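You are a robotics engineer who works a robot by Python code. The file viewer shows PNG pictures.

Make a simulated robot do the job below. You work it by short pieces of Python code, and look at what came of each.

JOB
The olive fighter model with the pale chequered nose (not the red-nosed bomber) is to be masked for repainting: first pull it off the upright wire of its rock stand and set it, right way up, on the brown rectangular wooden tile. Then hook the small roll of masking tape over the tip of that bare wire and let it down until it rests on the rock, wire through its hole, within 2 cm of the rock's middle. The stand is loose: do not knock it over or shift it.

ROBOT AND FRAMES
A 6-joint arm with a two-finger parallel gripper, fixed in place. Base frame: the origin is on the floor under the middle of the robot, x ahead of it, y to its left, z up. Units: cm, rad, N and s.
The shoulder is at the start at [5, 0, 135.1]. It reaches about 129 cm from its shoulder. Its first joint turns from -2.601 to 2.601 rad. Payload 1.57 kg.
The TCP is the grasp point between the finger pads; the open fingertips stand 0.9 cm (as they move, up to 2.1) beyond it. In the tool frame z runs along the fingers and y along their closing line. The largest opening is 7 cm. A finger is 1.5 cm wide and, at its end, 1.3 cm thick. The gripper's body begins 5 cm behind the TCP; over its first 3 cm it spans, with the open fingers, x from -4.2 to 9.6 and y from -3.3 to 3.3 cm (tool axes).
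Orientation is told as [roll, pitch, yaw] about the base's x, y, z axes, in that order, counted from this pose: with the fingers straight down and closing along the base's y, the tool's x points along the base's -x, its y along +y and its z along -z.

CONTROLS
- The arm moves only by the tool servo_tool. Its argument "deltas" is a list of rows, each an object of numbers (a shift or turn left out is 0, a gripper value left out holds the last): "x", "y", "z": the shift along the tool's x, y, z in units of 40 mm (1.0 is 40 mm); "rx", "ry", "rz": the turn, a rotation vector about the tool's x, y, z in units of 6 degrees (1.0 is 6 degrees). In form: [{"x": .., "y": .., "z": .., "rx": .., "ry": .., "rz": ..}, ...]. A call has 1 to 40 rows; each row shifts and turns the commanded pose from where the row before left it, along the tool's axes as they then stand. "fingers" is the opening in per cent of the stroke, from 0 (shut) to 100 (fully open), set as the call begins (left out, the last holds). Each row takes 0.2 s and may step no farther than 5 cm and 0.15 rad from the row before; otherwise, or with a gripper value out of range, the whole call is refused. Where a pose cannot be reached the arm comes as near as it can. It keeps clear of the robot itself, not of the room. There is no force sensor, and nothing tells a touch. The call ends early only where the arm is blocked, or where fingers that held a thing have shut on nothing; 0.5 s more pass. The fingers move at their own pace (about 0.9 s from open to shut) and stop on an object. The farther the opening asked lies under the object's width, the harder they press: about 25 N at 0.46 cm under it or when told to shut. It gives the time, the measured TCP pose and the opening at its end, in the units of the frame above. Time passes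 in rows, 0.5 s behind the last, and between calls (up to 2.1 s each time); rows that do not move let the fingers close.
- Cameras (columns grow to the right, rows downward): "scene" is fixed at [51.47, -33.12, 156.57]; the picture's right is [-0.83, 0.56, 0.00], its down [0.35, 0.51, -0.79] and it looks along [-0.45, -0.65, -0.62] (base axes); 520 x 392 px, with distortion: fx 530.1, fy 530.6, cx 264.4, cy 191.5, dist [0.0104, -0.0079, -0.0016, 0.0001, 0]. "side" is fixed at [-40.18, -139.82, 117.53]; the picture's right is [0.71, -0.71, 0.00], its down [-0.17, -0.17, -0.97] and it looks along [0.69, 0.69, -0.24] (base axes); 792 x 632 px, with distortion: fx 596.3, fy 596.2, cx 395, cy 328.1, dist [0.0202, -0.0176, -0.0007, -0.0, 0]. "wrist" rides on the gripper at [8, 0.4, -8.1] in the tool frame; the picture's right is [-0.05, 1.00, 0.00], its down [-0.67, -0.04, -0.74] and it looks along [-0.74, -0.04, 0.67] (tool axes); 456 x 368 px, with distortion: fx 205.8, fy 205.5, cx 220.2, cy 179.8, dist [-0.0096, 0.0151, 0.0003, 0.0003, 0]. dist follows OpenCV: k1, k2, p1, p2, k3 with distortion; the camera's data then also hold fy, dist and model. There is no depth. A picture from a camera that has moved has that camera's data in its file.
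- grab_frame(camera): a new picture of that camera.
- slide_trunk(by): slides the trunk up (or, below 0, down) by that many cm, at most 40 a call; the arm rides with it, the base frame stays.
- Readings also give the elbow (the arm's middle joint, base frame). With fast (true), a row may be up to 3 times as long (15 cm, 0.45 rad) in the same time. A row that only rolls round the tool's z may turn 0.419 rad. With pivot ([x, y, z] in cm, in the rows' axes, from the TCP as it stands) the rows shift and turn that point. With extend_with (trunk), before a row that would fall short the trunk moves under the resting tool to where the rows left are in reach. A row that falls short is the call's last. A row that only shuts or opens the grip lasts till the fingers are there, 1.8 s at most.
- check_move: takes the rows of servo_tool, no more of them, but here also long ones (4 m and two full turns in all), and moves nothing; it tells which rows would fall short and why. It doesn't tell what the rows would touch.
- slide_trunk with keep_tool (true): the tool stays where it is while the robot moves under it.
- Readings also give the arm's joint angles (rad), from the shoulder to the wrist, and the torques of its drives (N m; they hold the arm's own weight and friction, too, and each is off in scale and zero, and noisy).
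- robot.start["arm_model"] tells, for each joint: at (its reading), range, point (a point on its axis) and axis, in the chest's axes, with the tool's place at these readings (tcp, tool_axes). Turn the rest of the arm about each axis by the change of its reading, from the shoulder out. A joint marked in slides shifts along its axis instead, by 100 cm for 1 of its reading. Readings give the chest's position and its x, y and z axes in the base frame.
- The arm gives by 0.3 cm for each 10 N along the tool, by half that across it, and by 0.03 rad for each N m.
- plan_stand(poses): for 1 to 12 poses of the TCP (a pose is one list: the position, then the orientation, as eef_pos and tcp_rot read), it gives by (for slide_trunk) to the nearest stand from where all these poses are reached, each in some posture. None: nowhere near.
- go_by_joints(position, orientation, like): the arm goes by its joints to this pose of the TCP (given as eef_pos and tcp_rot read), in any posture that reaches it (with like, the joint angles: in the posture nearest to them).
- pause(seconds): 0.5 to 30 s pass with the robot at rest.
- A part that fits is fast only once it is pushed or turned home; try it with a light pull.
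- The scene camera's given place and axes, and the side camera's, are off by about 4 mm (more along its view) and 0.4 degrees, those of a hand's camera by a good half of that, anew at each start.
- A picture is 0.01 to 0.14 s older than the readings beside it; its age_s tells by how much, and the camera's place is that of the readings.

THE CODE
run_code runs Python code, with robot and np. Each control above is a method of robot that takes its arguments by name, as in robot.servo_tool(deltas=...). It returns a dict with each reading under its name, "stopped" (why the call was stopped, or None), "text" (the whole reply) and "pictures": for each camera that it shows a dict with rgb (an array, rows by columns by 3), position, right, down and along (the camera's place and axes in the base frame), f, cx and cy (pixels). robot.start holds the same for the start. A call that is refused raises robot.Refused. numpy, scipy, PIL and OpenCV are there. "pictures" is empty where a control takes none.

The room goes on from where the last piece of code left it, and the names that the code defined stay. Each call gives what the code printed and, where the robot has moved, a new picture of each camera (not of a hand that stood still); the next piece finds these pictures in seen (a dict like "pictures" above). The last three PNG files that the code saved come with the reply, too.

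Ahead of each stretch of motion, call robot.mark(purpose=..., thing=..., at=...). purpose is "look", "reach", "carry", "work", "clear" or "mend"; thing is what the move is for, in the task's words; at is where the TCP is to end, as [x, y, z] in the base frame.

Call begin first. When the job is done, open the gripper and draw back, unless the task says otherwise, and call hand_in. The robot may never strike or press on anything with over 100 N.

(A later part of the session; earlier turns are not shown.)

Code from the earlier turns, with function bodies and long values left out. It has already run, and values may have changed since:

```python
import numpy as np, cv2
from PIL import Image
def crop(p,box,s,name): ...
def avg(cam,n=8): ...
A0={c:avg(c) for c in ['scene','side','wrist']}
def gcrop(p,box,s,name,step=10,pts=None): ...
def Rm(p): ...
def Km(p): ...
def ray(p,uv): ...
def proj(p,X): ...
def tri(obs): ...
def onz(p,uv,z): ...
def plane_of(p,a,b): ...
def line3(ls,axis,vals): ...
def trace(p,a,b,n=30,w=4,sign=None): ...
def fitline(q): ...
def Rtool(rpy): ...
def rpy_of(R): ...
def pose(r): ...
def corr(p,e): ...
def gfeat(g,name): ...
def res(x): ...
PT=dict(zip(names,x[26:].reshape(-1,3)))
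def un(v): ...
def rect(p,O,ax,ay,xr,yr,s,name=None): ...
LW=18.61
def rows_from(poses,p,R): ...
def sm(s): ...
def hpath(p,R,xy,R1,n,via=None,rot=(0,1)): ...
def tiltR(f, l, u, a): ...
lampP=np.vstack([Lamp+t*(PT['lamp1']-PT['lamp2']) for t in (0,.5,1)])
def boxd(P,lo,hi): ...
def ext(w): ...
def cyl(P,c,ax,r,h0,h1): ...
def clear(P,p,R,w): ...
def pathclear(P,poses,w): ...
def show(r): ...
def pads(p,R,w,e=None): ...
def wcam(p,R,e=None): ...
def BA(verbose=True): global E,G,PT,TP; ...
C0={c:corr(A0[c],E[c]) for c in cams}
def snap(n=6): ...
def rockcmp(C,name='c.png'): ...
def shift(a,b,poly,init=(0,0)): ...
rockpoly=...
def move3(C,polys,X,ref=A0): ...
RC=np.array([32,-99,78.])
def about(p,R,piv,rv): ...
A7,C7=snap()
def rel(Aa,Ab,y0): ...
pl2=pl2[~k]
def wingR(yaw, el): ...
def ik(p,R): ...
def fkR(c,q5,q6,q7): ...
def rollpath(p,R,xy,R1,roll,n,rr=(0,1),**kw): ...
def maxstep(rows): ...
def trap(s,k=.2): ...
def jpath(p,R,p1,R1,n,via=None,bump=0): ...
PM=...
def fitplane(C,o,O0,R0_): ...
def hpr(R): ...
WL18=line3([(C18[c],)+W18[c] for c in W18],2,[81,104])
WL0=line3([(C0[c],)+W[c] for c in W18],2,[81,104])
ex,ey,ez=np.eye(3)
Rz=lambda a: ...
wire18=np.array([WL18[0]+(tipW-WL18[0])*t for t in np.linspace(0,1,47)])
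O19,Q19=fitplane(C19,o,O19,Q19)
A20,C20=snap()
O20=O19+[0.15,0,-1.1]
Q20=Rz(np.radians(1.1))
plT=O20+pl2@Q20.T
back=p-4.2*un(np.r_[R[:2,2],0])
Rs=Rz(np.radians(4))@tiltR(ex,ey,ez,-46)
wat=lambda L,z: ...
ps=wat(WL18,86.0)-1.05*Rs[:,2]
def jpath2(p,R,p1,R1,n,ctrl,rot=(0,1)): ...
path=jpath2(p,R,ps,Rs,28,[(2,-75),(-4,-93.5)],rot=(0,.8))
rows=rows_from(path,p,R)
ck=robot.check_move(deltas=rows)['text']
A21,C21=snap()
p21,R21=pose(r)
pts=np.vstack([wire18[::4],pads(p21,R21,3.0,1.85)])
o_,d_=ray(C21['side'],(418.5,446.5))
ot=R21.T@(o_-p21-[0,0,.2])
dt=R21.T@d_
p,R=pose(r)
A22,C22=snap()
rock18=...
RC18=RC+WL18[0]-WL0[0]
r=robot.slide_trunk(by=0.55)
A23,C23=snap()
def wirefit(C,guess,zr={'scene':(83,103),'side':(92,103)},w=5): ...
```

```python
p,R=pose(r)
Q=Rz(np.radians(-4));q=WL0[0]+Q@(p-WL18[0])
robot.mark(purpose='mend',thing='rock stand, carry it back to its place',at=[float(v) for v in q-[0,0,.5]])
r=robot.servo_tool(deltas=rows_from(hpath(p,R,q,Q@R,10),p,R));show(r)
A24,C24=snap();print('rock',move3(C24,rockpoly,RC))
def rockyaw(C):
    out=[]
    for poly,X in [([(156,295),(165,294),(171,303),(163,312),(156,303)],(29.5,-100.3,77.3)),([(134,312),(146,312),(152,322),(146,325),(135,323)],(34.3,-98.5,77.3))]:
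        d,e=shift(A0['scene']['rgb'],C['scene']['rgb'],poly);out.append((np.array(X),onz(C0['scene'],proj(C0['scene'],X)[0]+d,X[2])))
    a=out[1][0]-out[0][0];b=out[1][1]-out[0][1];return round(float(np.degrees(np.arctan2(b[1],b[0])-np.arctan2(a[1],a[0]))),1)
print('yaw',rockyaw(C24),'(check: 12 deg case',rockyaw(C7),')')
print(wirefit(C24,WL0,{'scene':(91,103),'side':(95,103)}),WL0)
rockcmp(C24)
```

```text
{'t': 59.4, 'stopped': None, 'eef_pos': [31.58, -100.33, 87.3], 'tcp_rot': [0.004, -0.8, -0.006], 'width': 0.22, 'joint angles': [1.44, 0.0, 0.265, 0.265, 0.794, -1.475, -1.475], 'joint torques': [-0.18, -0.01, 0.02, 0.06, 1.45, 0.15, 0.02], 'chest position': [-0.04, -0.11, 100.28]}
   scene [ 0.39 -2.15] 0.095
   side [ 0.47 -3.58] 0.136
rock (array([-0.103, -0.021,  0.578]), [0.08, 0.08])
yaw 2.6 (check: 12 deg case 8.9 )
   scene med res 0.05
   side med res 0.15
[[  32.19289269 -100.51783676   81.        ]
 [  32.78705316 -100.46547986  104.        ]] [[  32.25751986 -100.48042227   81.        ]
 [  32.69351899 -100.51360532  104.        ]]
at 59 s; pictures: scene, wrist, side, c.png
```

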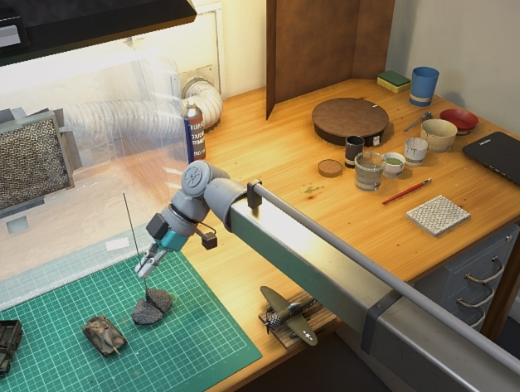

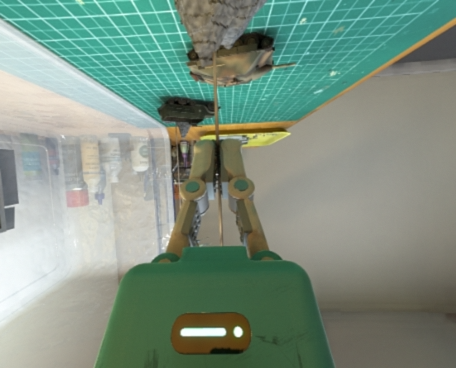

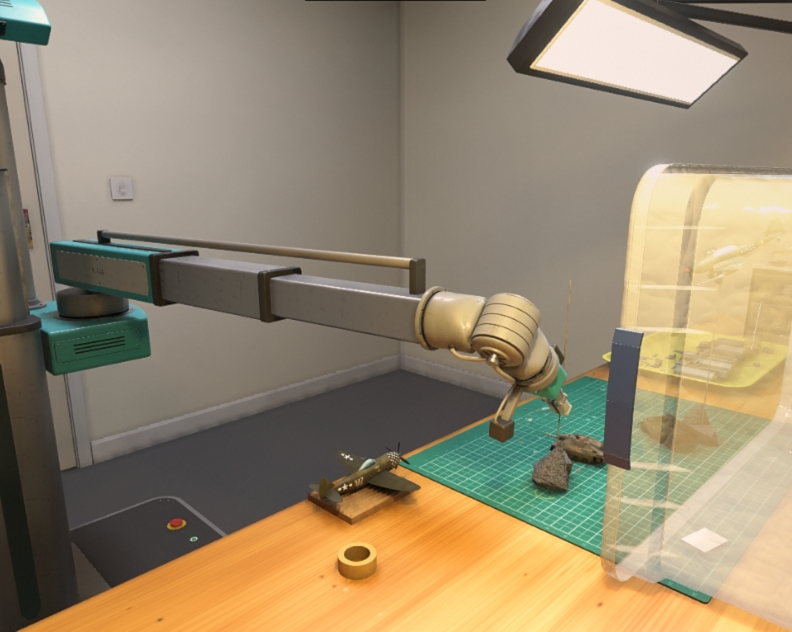

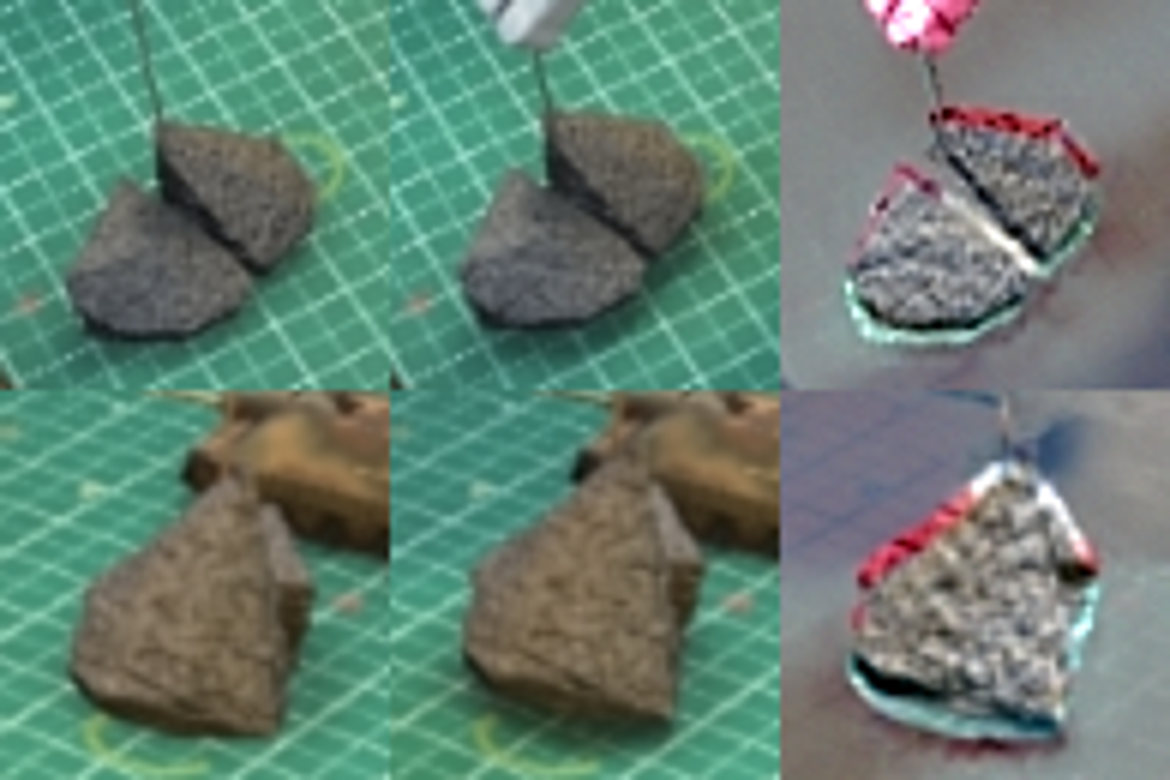

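```python
p,R=pose(r)
q,Q=about(p,R,WL0[0],ez*np.radians(-3));q=q+[0.07,0.02,0]
r=robot.servo_tool(deltas=rows_from(hpath(p,R,q,Q,2),p,R));show(r)
r=robot.slide_trunk(by=-0.57);show(r)
p,R=pose(r)
robot.mark(purpose='clear',thing='rock stand',at=[float(v) for v in p])
r=robot.servo_tool(deltas=[{}],fingers=88);show(r)
A25,C25=snap();print('rock',move3(C25,rockpoly,RC),rockyaw(C25))
tt=PT['tapetop'];ztab=75.17
for a,b in [((337.6,553.5),(376.3,553)),((343.5,553.5),(369.8,553))]: print('diam',np.linalg.norm(onz(C0['side'],a,tt[2])-onz(C0['side'],b,tt[2])))
al=42.5;Rt_=tiltR(ex,ey,ez,-al)
corner=np.array([.75,0,1.62])
pt_=np.array([tt[0]-0.1,tt[1],ztab+0.25])-Rt_@corner;print(pt_)
robot.mark(purpose='reach',thing='small roll of masking tape',at=[float(v) for v in pt_])
p,R=pose(r)
wire0=np.array([wat(WL0,z) for z in np.arange(81,104.2,.5)])
path=hpath(p,R,pt_,Rt_,16,via=(15,-99.5));rows=rows_from(path,p,R)
down=[(pt_+[0,0,z],Rt_) for z in np.arange(0,9,.5)]
print(maxstep(rows),pathclear(wire0,path,6.1),pathclear(plT,path+down,6.1))
assert 'every row' in robot.check_move(deltas=rows)['text'] and min(pathclear(plT,path+down,6.1).values())>1.5
r=robot.servo_tool(deltas=rows);show(r)
p,R=pose(r)
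r=robot.slide_trunk(by=float(pt_[2]+0.25-p[2]));show(r)
A26,C26=snap();p26,R26=pose(r)
print('rock',move3(C26,rockpoly,RC),rockyaw(C26))
def ring(c,rad,Q=np.eye(3),n=16): return np.array([c+Q@np.array([rad*np.cos(t),rad*np.sin(t),0]) for t in np.linspace(0,2*np.pi,n,endpoint=False)])
pts=np.vstack([ring(tt,2.18),ring(np.r_[tt[:2],ztab],2.18),pads(p26,R26,6.16,1.1)])
gcrop(C26['wrist'],(110,80,330,250),5,'a.png',pts=proj(C26['wrist'],pts))
gcrop(C26['side'],(260,490,420,620),6,'b.png',pts=proj(C26['side'],pts))
gcrop(C26['scene'],(275,195,375,290),10,'c.png',pts=proj(C26['scene'],pts))
```

```text
{'t': 60.0, 'stopped': None, 'eef_pos': [31.62, -100.33, 87.3], 'tcp_rot': [0.003, -0.798, -0.059], 'width': 0.22, 'joint angles': [1.438, 0.0, 0.262, 0.262, 0.791, -1.438, -1.438], 'joint torques': [0.32, -0.03, -0.08, -0.03, 1.58, 0.24, 0.03], 'chest position': [-0.04, -0.1, 100.28]}
{'t': 60.8, 'stopped': None, 'eef_pos': [31.66, -100.48, 86.79], 'tcp_rot': [0.002, -0.801, -0.057], 'width': 0.22, 'joint angles': [1.438, 0.0, 0.262, 0.262, 0.792, -1.438, -1.438], 'joint torques': [-0.02, -0.01, -0.3, -0.22, 1.44, 0.17, -0.01], 'chest position': [-0.08, -0.04, 99.79]}
{'t': 62.0, 'stopped': None, 'eef_pos': [31.66, -100.49, 86.79], 'tcp_rot': [0.003, -0.799, -0.055], 'width': 6.13, 'joint angles': [1.438, 0.0, 0.264, 0.264, 0.791, -1.438, -1.438], 'joint torques': [0.04, -0.01, 0.19, 0.21, 1.29, 0.14, -0.02], 'chest position': [-0.08, -0.03, 99.79]}
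   scene [ 0.  -0.1] 0.056
   side [0.03 0.02] 0.03
rock (array([-0.015, -0.015,  0.006]), [0.0, 0.0]) -0.2
diam 4.35878113346092
diam 2.9609271286258285
[ -1.89109742 -94.88560367  77.12108194]
(np.float64(3.180460646690437), np.float64(0.007271530096236842)) {'fing': 3.02, 'body': 2.51, 'cam': 11.41, 'wrist': 5.36, 'arm': 11.05} {'fing': 5.19, 'body': 9.59, 'cam': 8.86, 'wrist': 13.11, 'arm': 12.6}
{'t': 65.7, 'stopped': None, 'eef_pos': [-1.8, -94.64, 85.92], 'tcp_rot': [0.004, -0.741, -0.007], 'width': 6.13, 'joint angles': [1.773, 0.0, 0.243, 0.243, 0.73, -1.703, -1.716], 'joint torques': [0.11, -0.02, -0.19, -0.07, 1.31, -0.22, 0.04], 'chest position': [-0.1, -0.03, 99.8]}
{'t': 67.2, 'stopped': None, 'eef_pos': [-1.8, -94.59, 77.49], 'tcp_rot': [0.001, -0.747, -0.009], 'width': 6.13, 'joint angles': [1.773, 0.0, 0.243, 0.243, 0.735, -1.705, -1.716], 'joint torques': [0.21, -0.01, -0.33, -0.2, 1.08, -0.1, 0.0], 'chest position': [-0.04, 0.04, 91.16]}
   scene [-0.08 -0.09] 0.025
   side [ 0.04 -0.  ] 0.012
rock (array([-0.004, -0.015,  0.008]), [0.01, 0.01]) -0.2
at 67 s; pictures: scene, wrist, side, a.png, b.png, c.png
```

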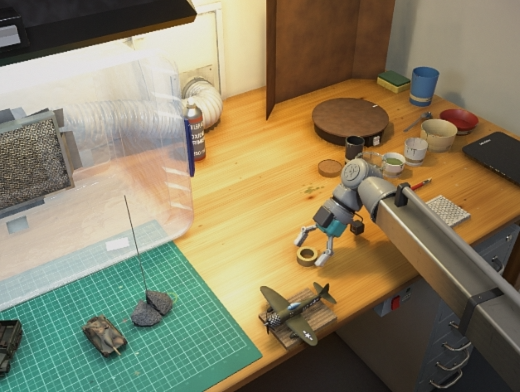

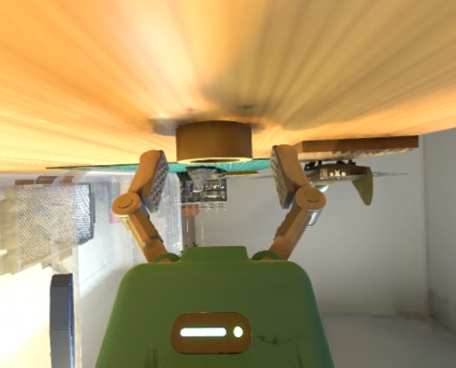

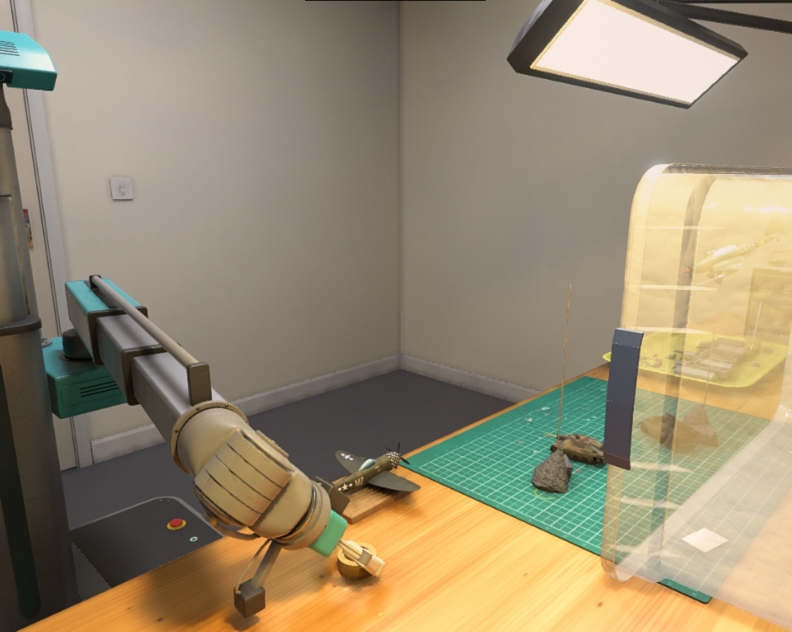

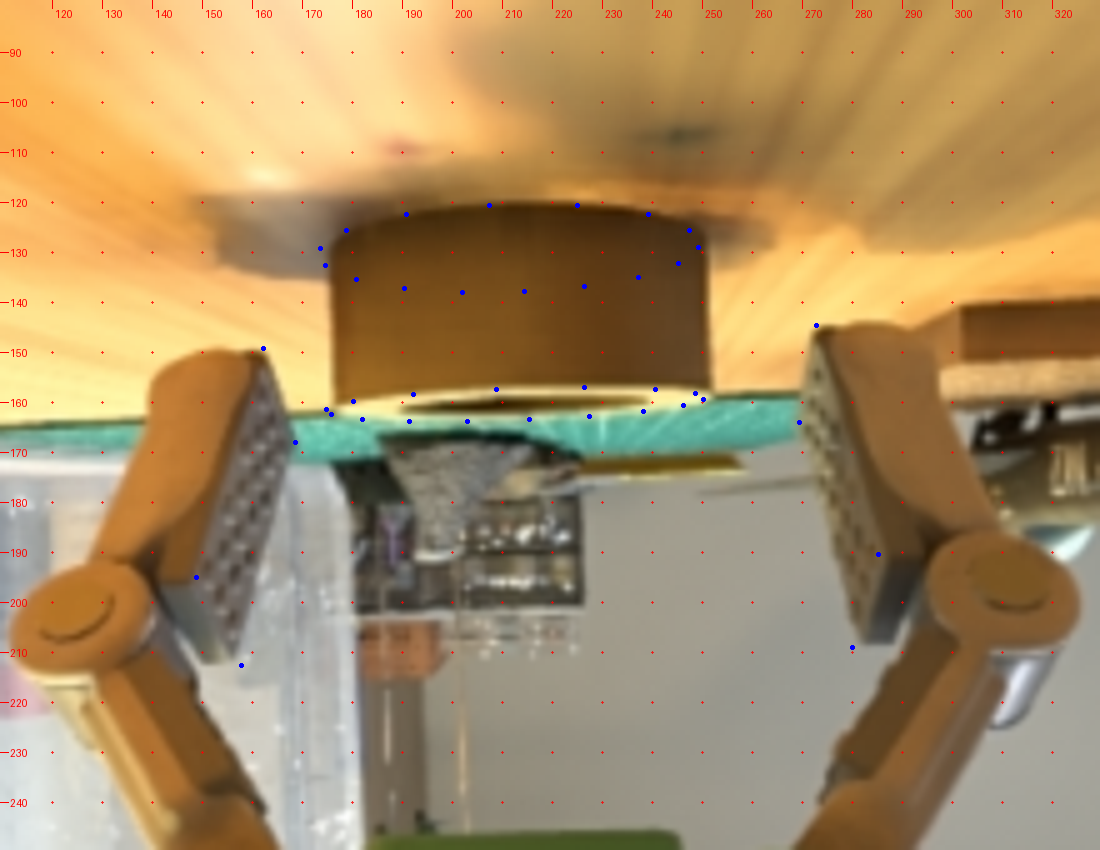

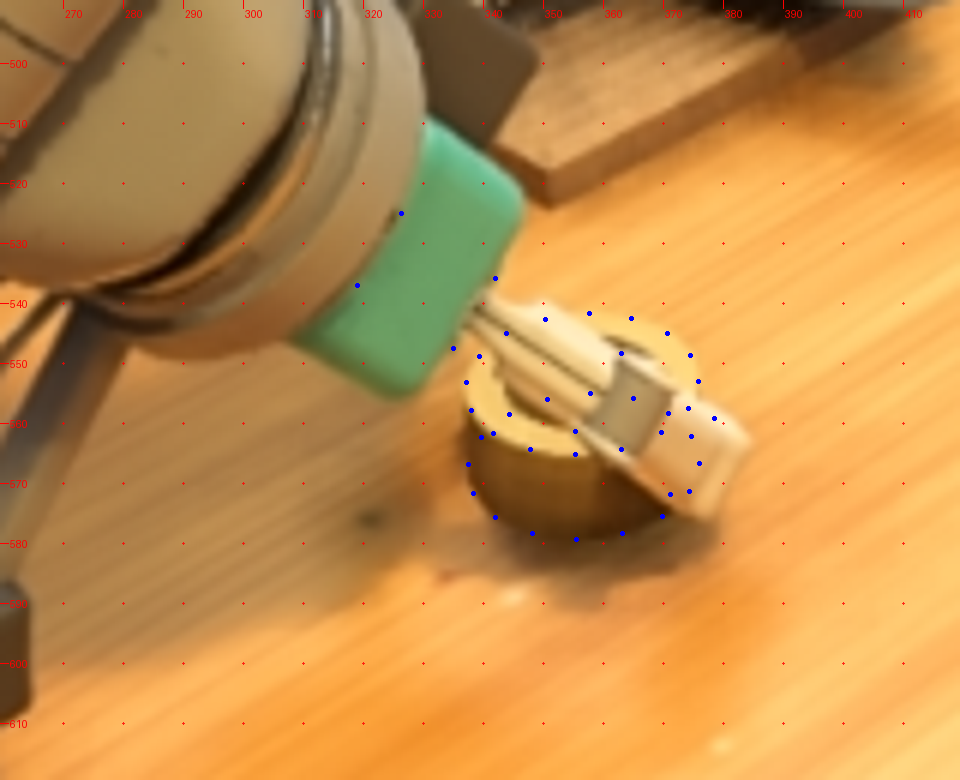

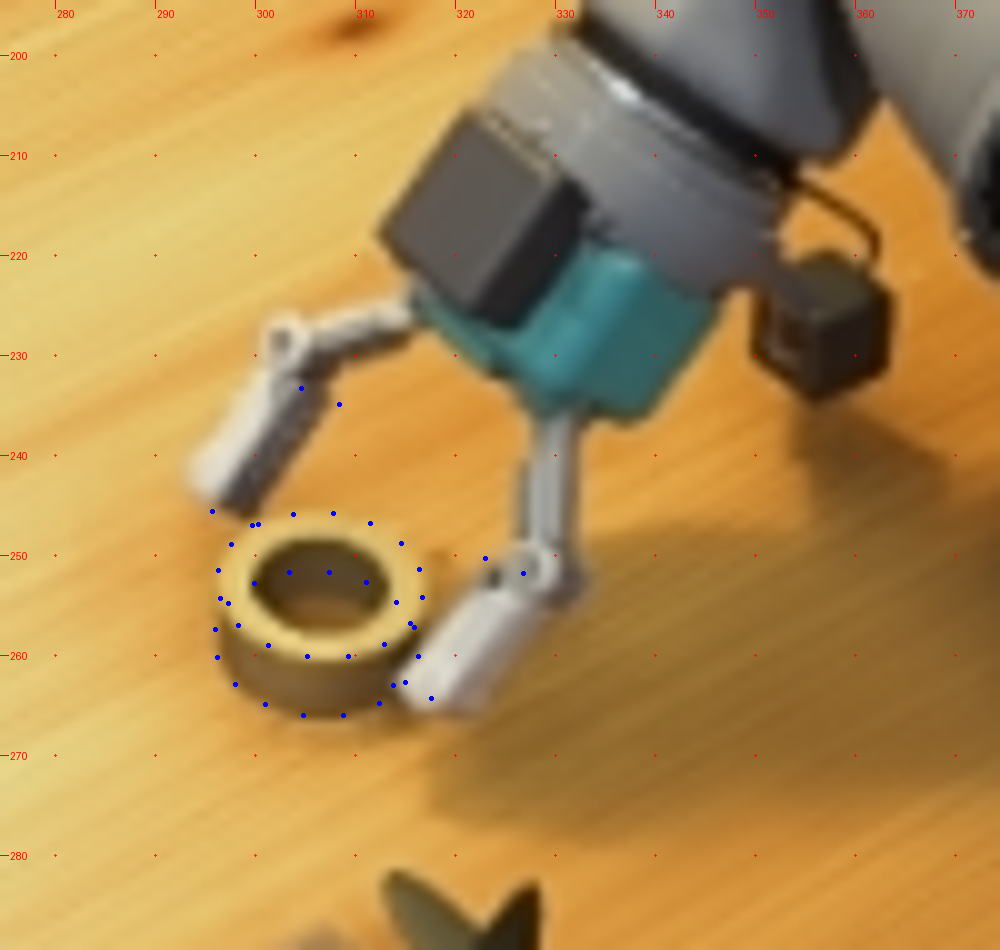

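```python
p,R=pose(r)
r=robot.servo_tool(deltas=rows_from([(p+[-0.05,-0.2,0],R)],p,R)+[{}],fingers=56);show(r)
A27,C27=snap();p27,R27=pose(r)
assert 4.0<r['width']<4.6
tip0=wat(WL0,104.1)
pf=np.array([tip0[0]-0.6-0.3,tip0[1],81.5])
robot.mark(purpose='carry',thing='small roll of masking tape, over the wire',at=[float(v) for v in pf])
r=robot.slide_trunk(by=float(104.1+1.4-ztab));show(r)
A28,C28=snap();p28,R28=pose(r)
t28=tt+(p28-p27)
pts=np.vstack([ring(t28,2.18),ring(t28-[0,0,1.77],2.18),pads(p28,R28,4.3,1.62)])
gcrop(C28['wrist'],(130,90,310,230),6,'a.png',pts=proj(C28['wrist'],pts))
for c,nm,h,s in (('side','b.png',50,10),('scene','c.png',40,12)):
    u,v=proj(C28[c],t28)[0].astype(int);gcrop(C28[c],(u-h,v-h,u+h,v+h),s,nm,pts=proj(C28[c],pts))
```

```text
{'t': 67.8, 'stopped': None, 'eef_pos': [-1.94, -94.74, 77.4], 'tcp_rot': [0.001, -0.747, -0.009], 'width': 4.29, 'joint angles': [1.773, 0.0, 0.244, 0.244, 0.733, -1.705, -1.716], 'joint torques': [-0.08, -0.02, -0.3, -0.22, 1.06, -0.12, 0.0], 'chest position': [-0.04, 0.05, 91.16]}
{'t': 71.6, 'stopped': None, 'eef_pos': [-1.91, -94.8, 107.68], 'tcp_rot': [0.002, -0.746, -0.01], 'width': 4.29, 'joint angles': [1.775, 0.0, 0.244, 0.244, 0.737, -1.705, -1.716], 'joint torques': [0.29, -0.04, -0.21, -0.17, 1.37, -0.16, -0.01], 'chest position': [-0.06, -0.02, 121.42]}
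at 72 s; pictures: scene, wrist, side, a.png, b.png, c.png
```

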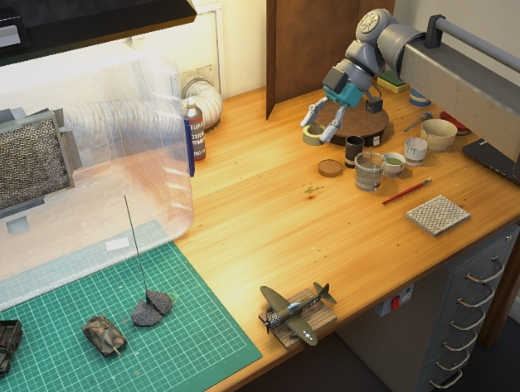

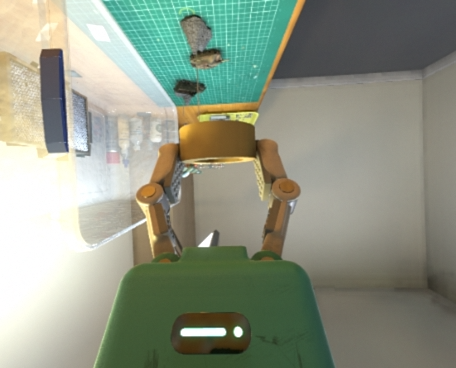

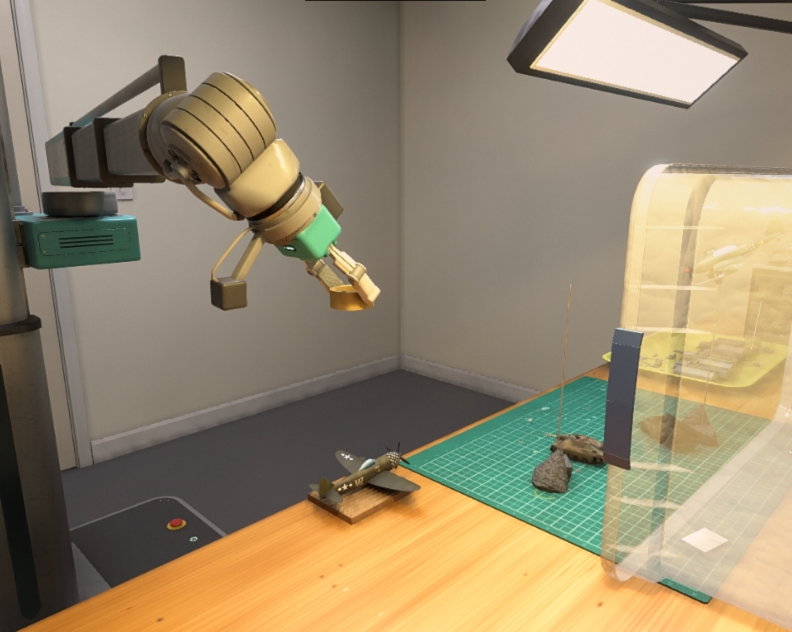

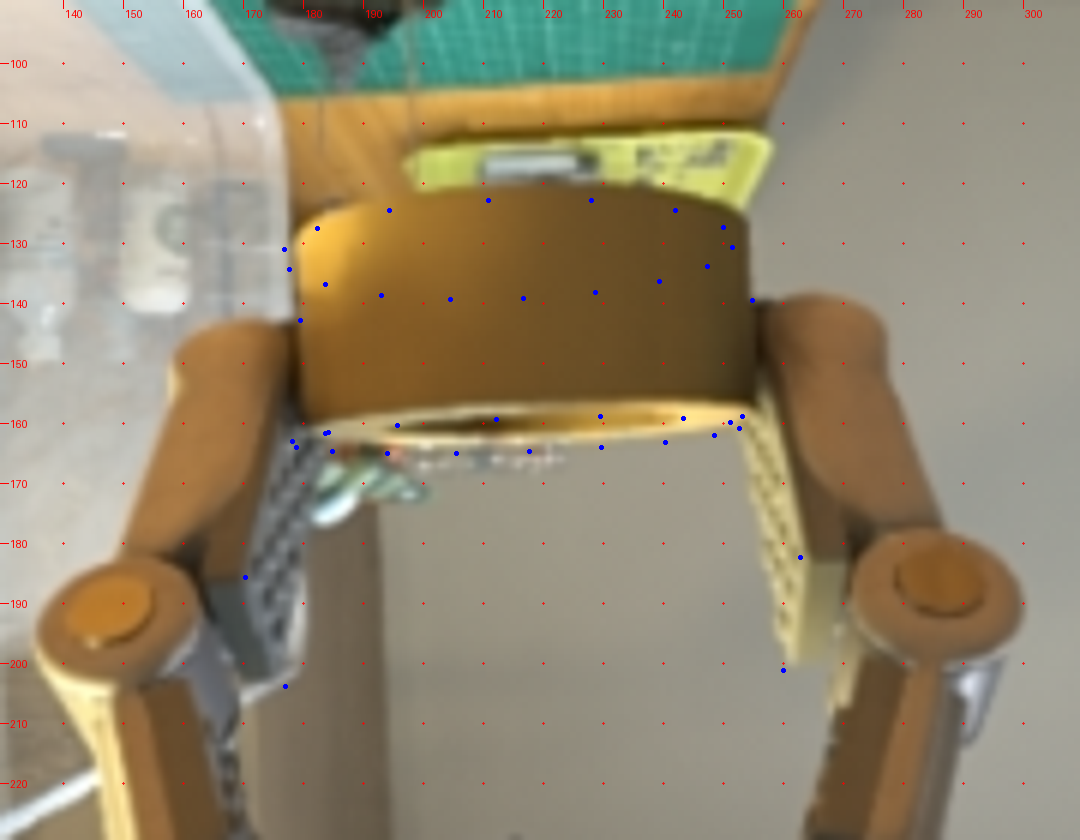

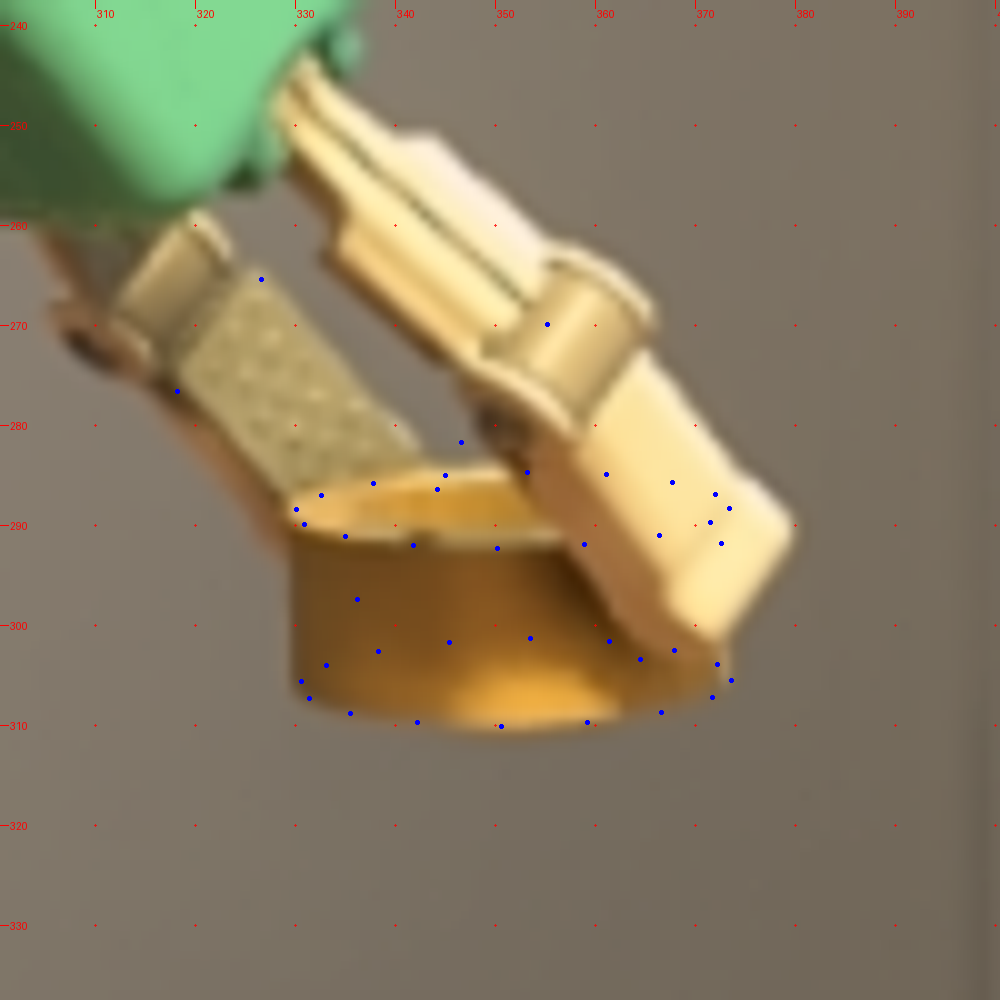

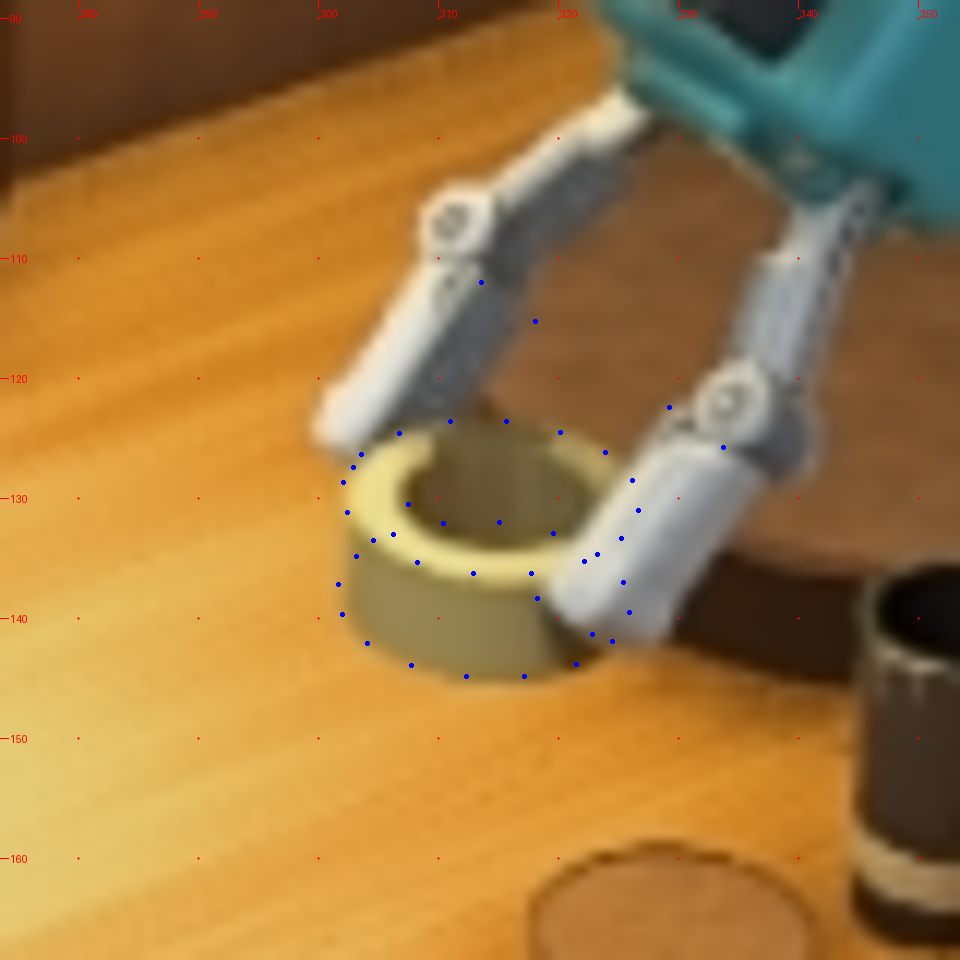

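```python
p,R=pose(r)
tinT=R28.T@(t28+[0,0.05,0.02]-p28)
goal=np.array([32.12,-100.55,0])-R@tinT
path=hpath(p,R,goal,R,15);rows=rows_from(path,p,R)
cl=pathclear(lampP,path,4.3);print(cl,pathclear(wire0,path,4.3),pathclear(wire0,[(path[-1][0]-[0,0,z],R) for z in np.arange(0,27,.5)],4.3))
assert min(cl.values())>1.3 and 'every row' in robot.check_move(deltas=rows)['text']
r=robot.servo_tool(deltas=rows);show(r)
A29,C29=snap();p29,R29=pose(r);t29=p29+R29@tinT;print(t29,tip0)
def tapeview(C,t,extra=wire0[::4]):
    pts=np.vstack([ring(t,2.18),ring(t-[0,0,1.85],2.18),extra,[t]])
    gcrop(C['wrist'],(130,40,310,230),5,'a.png',pts=proj(C['wrist'],pts))
    for c,nm,h,s in (('side','b.png',50,10),('scene','c.png',40,12)):
        u,v=proj(C[c],t)[0].astype(int);gcrop(C[c],(u-h,v-h,u+h,v+h),s,nm,pts=proj(C[c],pts))
tapeview(C29,t29,np.vstack([wire0[::4],[tip0]]))
```

```text
{'fing': 18.07, 'body': 9.52, 'cam': 18.3, 'wrist': 1.73, 'arm': 4.2} {'fing': 3.09, 'body': 8.56, 'cam': 12.2, 'wrist': 13.17, 'arm': 17.82} {'fing': 2.1, 'body': 1.9, 'cam': 11.16, 'wrist': 4.6, 'arm': 10.02}
{'t': 75.0, 'stopped': None, 'eef_pos': [31.38, -100.36, 107.75], 'tcp_rot': [0.002, -0.746, -0.01], 'width': 4.29, 'joint angles': [1.435, 0.0, 0.265, 0.265, 0.74, -1.475, -1.464], 'joint torques': [-0.16, -0.03, 0.13, 0.15, 1.31, 0.16, 0.01], 'chest position': [-0.04, -0.02, 121.42]}
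[  32.07040072 -100.45560367  107.29798678] [  32.69541464 -100.5137496   104.1       ]
at 75 s; pictures: scene, wrist, side, a.png, b.png, c.png
```

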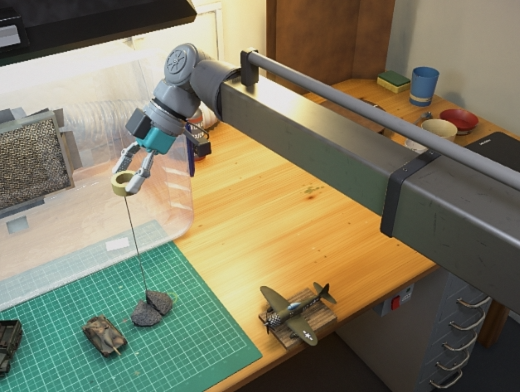

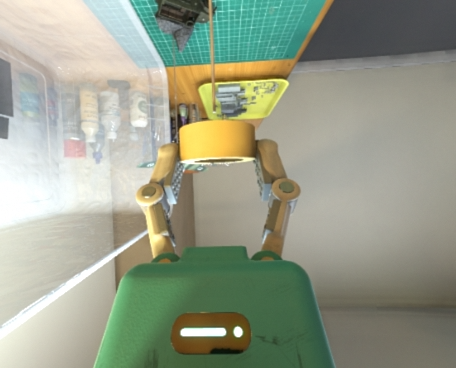

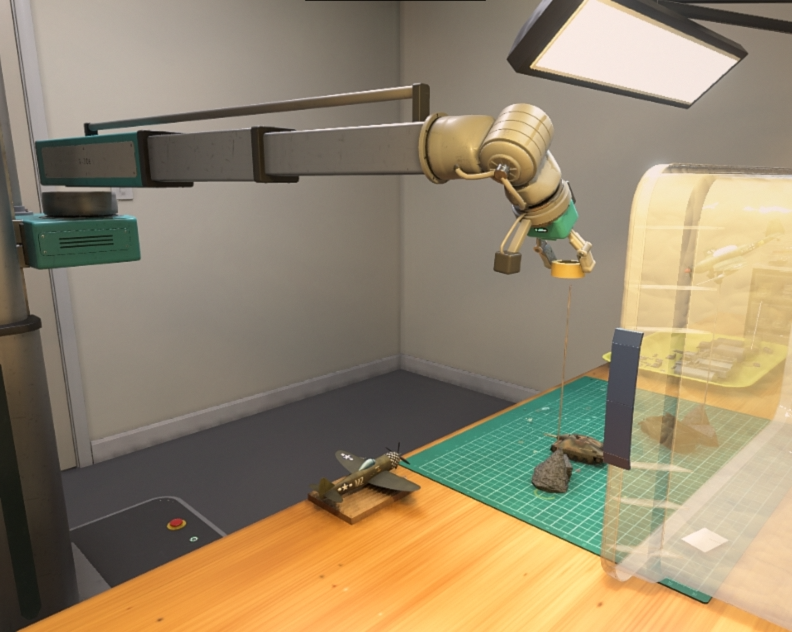

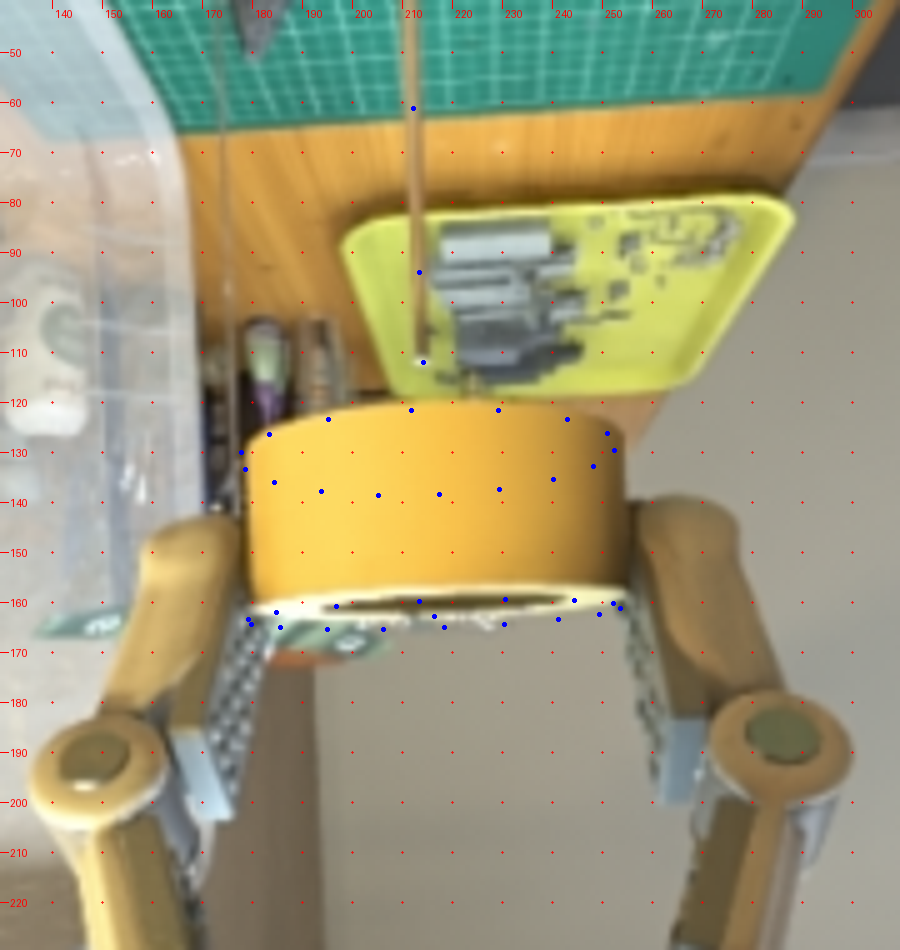

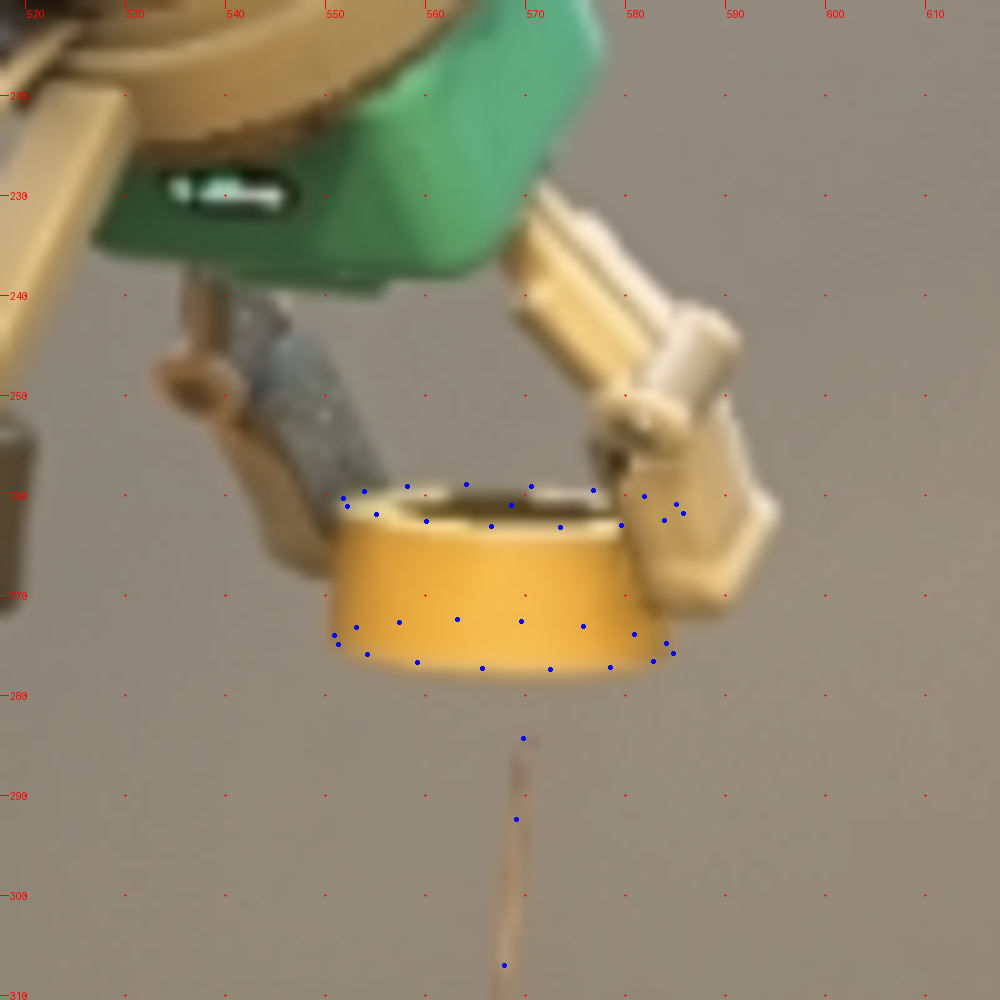

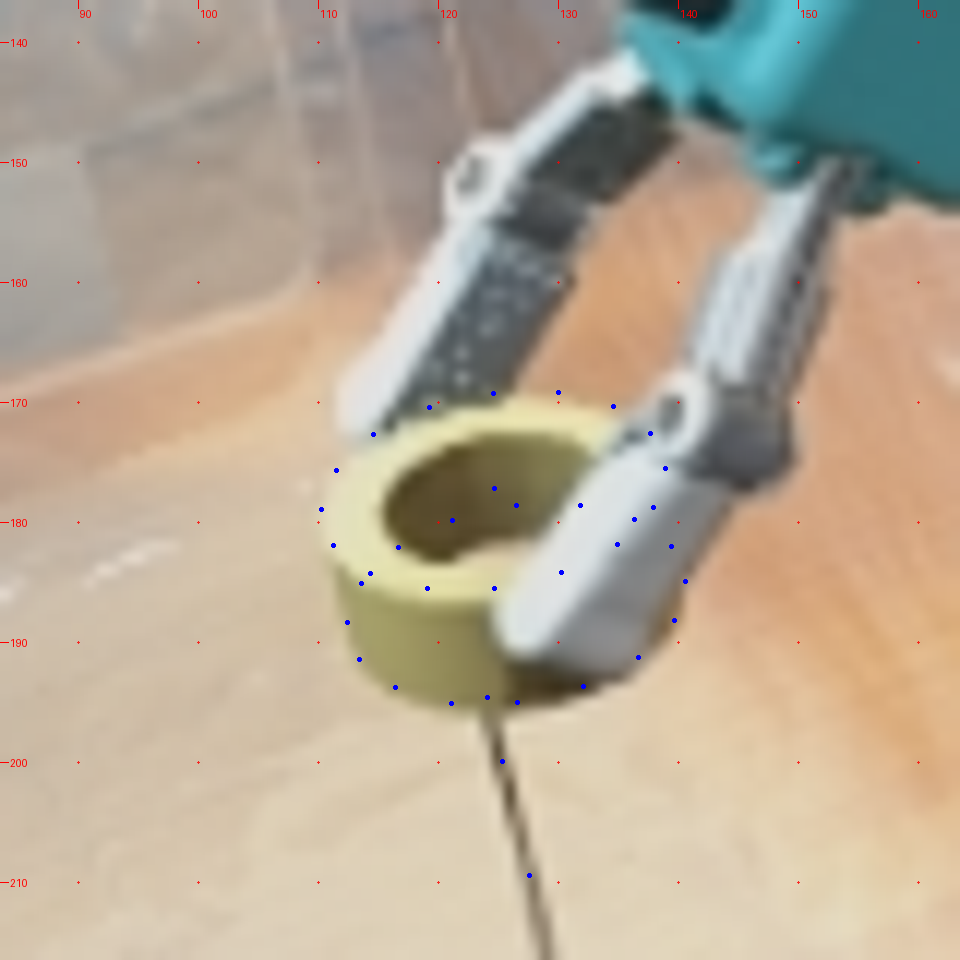

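```python
tinT=tinT+R29.T@np.array([0,0,-0.1])
r=robot.slide_trunk(by=-24.3);show(r)
A30,C30=snap();p30,R30=pose(r);t30=p30+R30@tinT;print(t30)
low={'scene':[(150,303),(168,300),(171,303),(162,314),(159,319),(149,325),(135,324),(132,316),(138,306)],'side':[(545,462),(566,464),(569,468),(564,490),(548,490),(533,482),(535,468)]}
print('rock',move3(C30,low,RC))
tapeview(C30,t30)
w81=WL0[0]
i1=rect(C30['wrist'],np.r_[w81[:2],80],ey,ez,(-5,5),(-5,4),50)
i2=rect(C29['side'],np.r_[w81[:2],80],un([.48,-.877,0]),ez,(-5,5),(-6,3),50)
Image.fromarray(np.hstack([np.array(i1),np.array(i2)])).save('d.png')
```

```text
{'t': 78.1, 'stopped': None, 'eef_pos': [31.44, -100.3, 83.53], 'tcp_rot': [0.002, -0.746, -0.01], 'width': 4.29, 'joint angles': [1.433, 0.0, 0.267, 0.267, 0.74, -1.475, -1.463], 'joint torques': [-0.15, -0.04, 0.16, 0.16, 1.14, 0.09, -0.01], 'chest position': [0.04, -0.18, 97.09]}
[  32.13040072 -100.39560367   82.97798678]
   scene [-0.   0.2] 0.192
   side [0.15 0.15] 0.079
rock (array([ 0.014, -0.001, -0.036]), [0.01, 0.01])
at 78 s; pictures: scene, wrist, side, b.png, c.png, d.png
```

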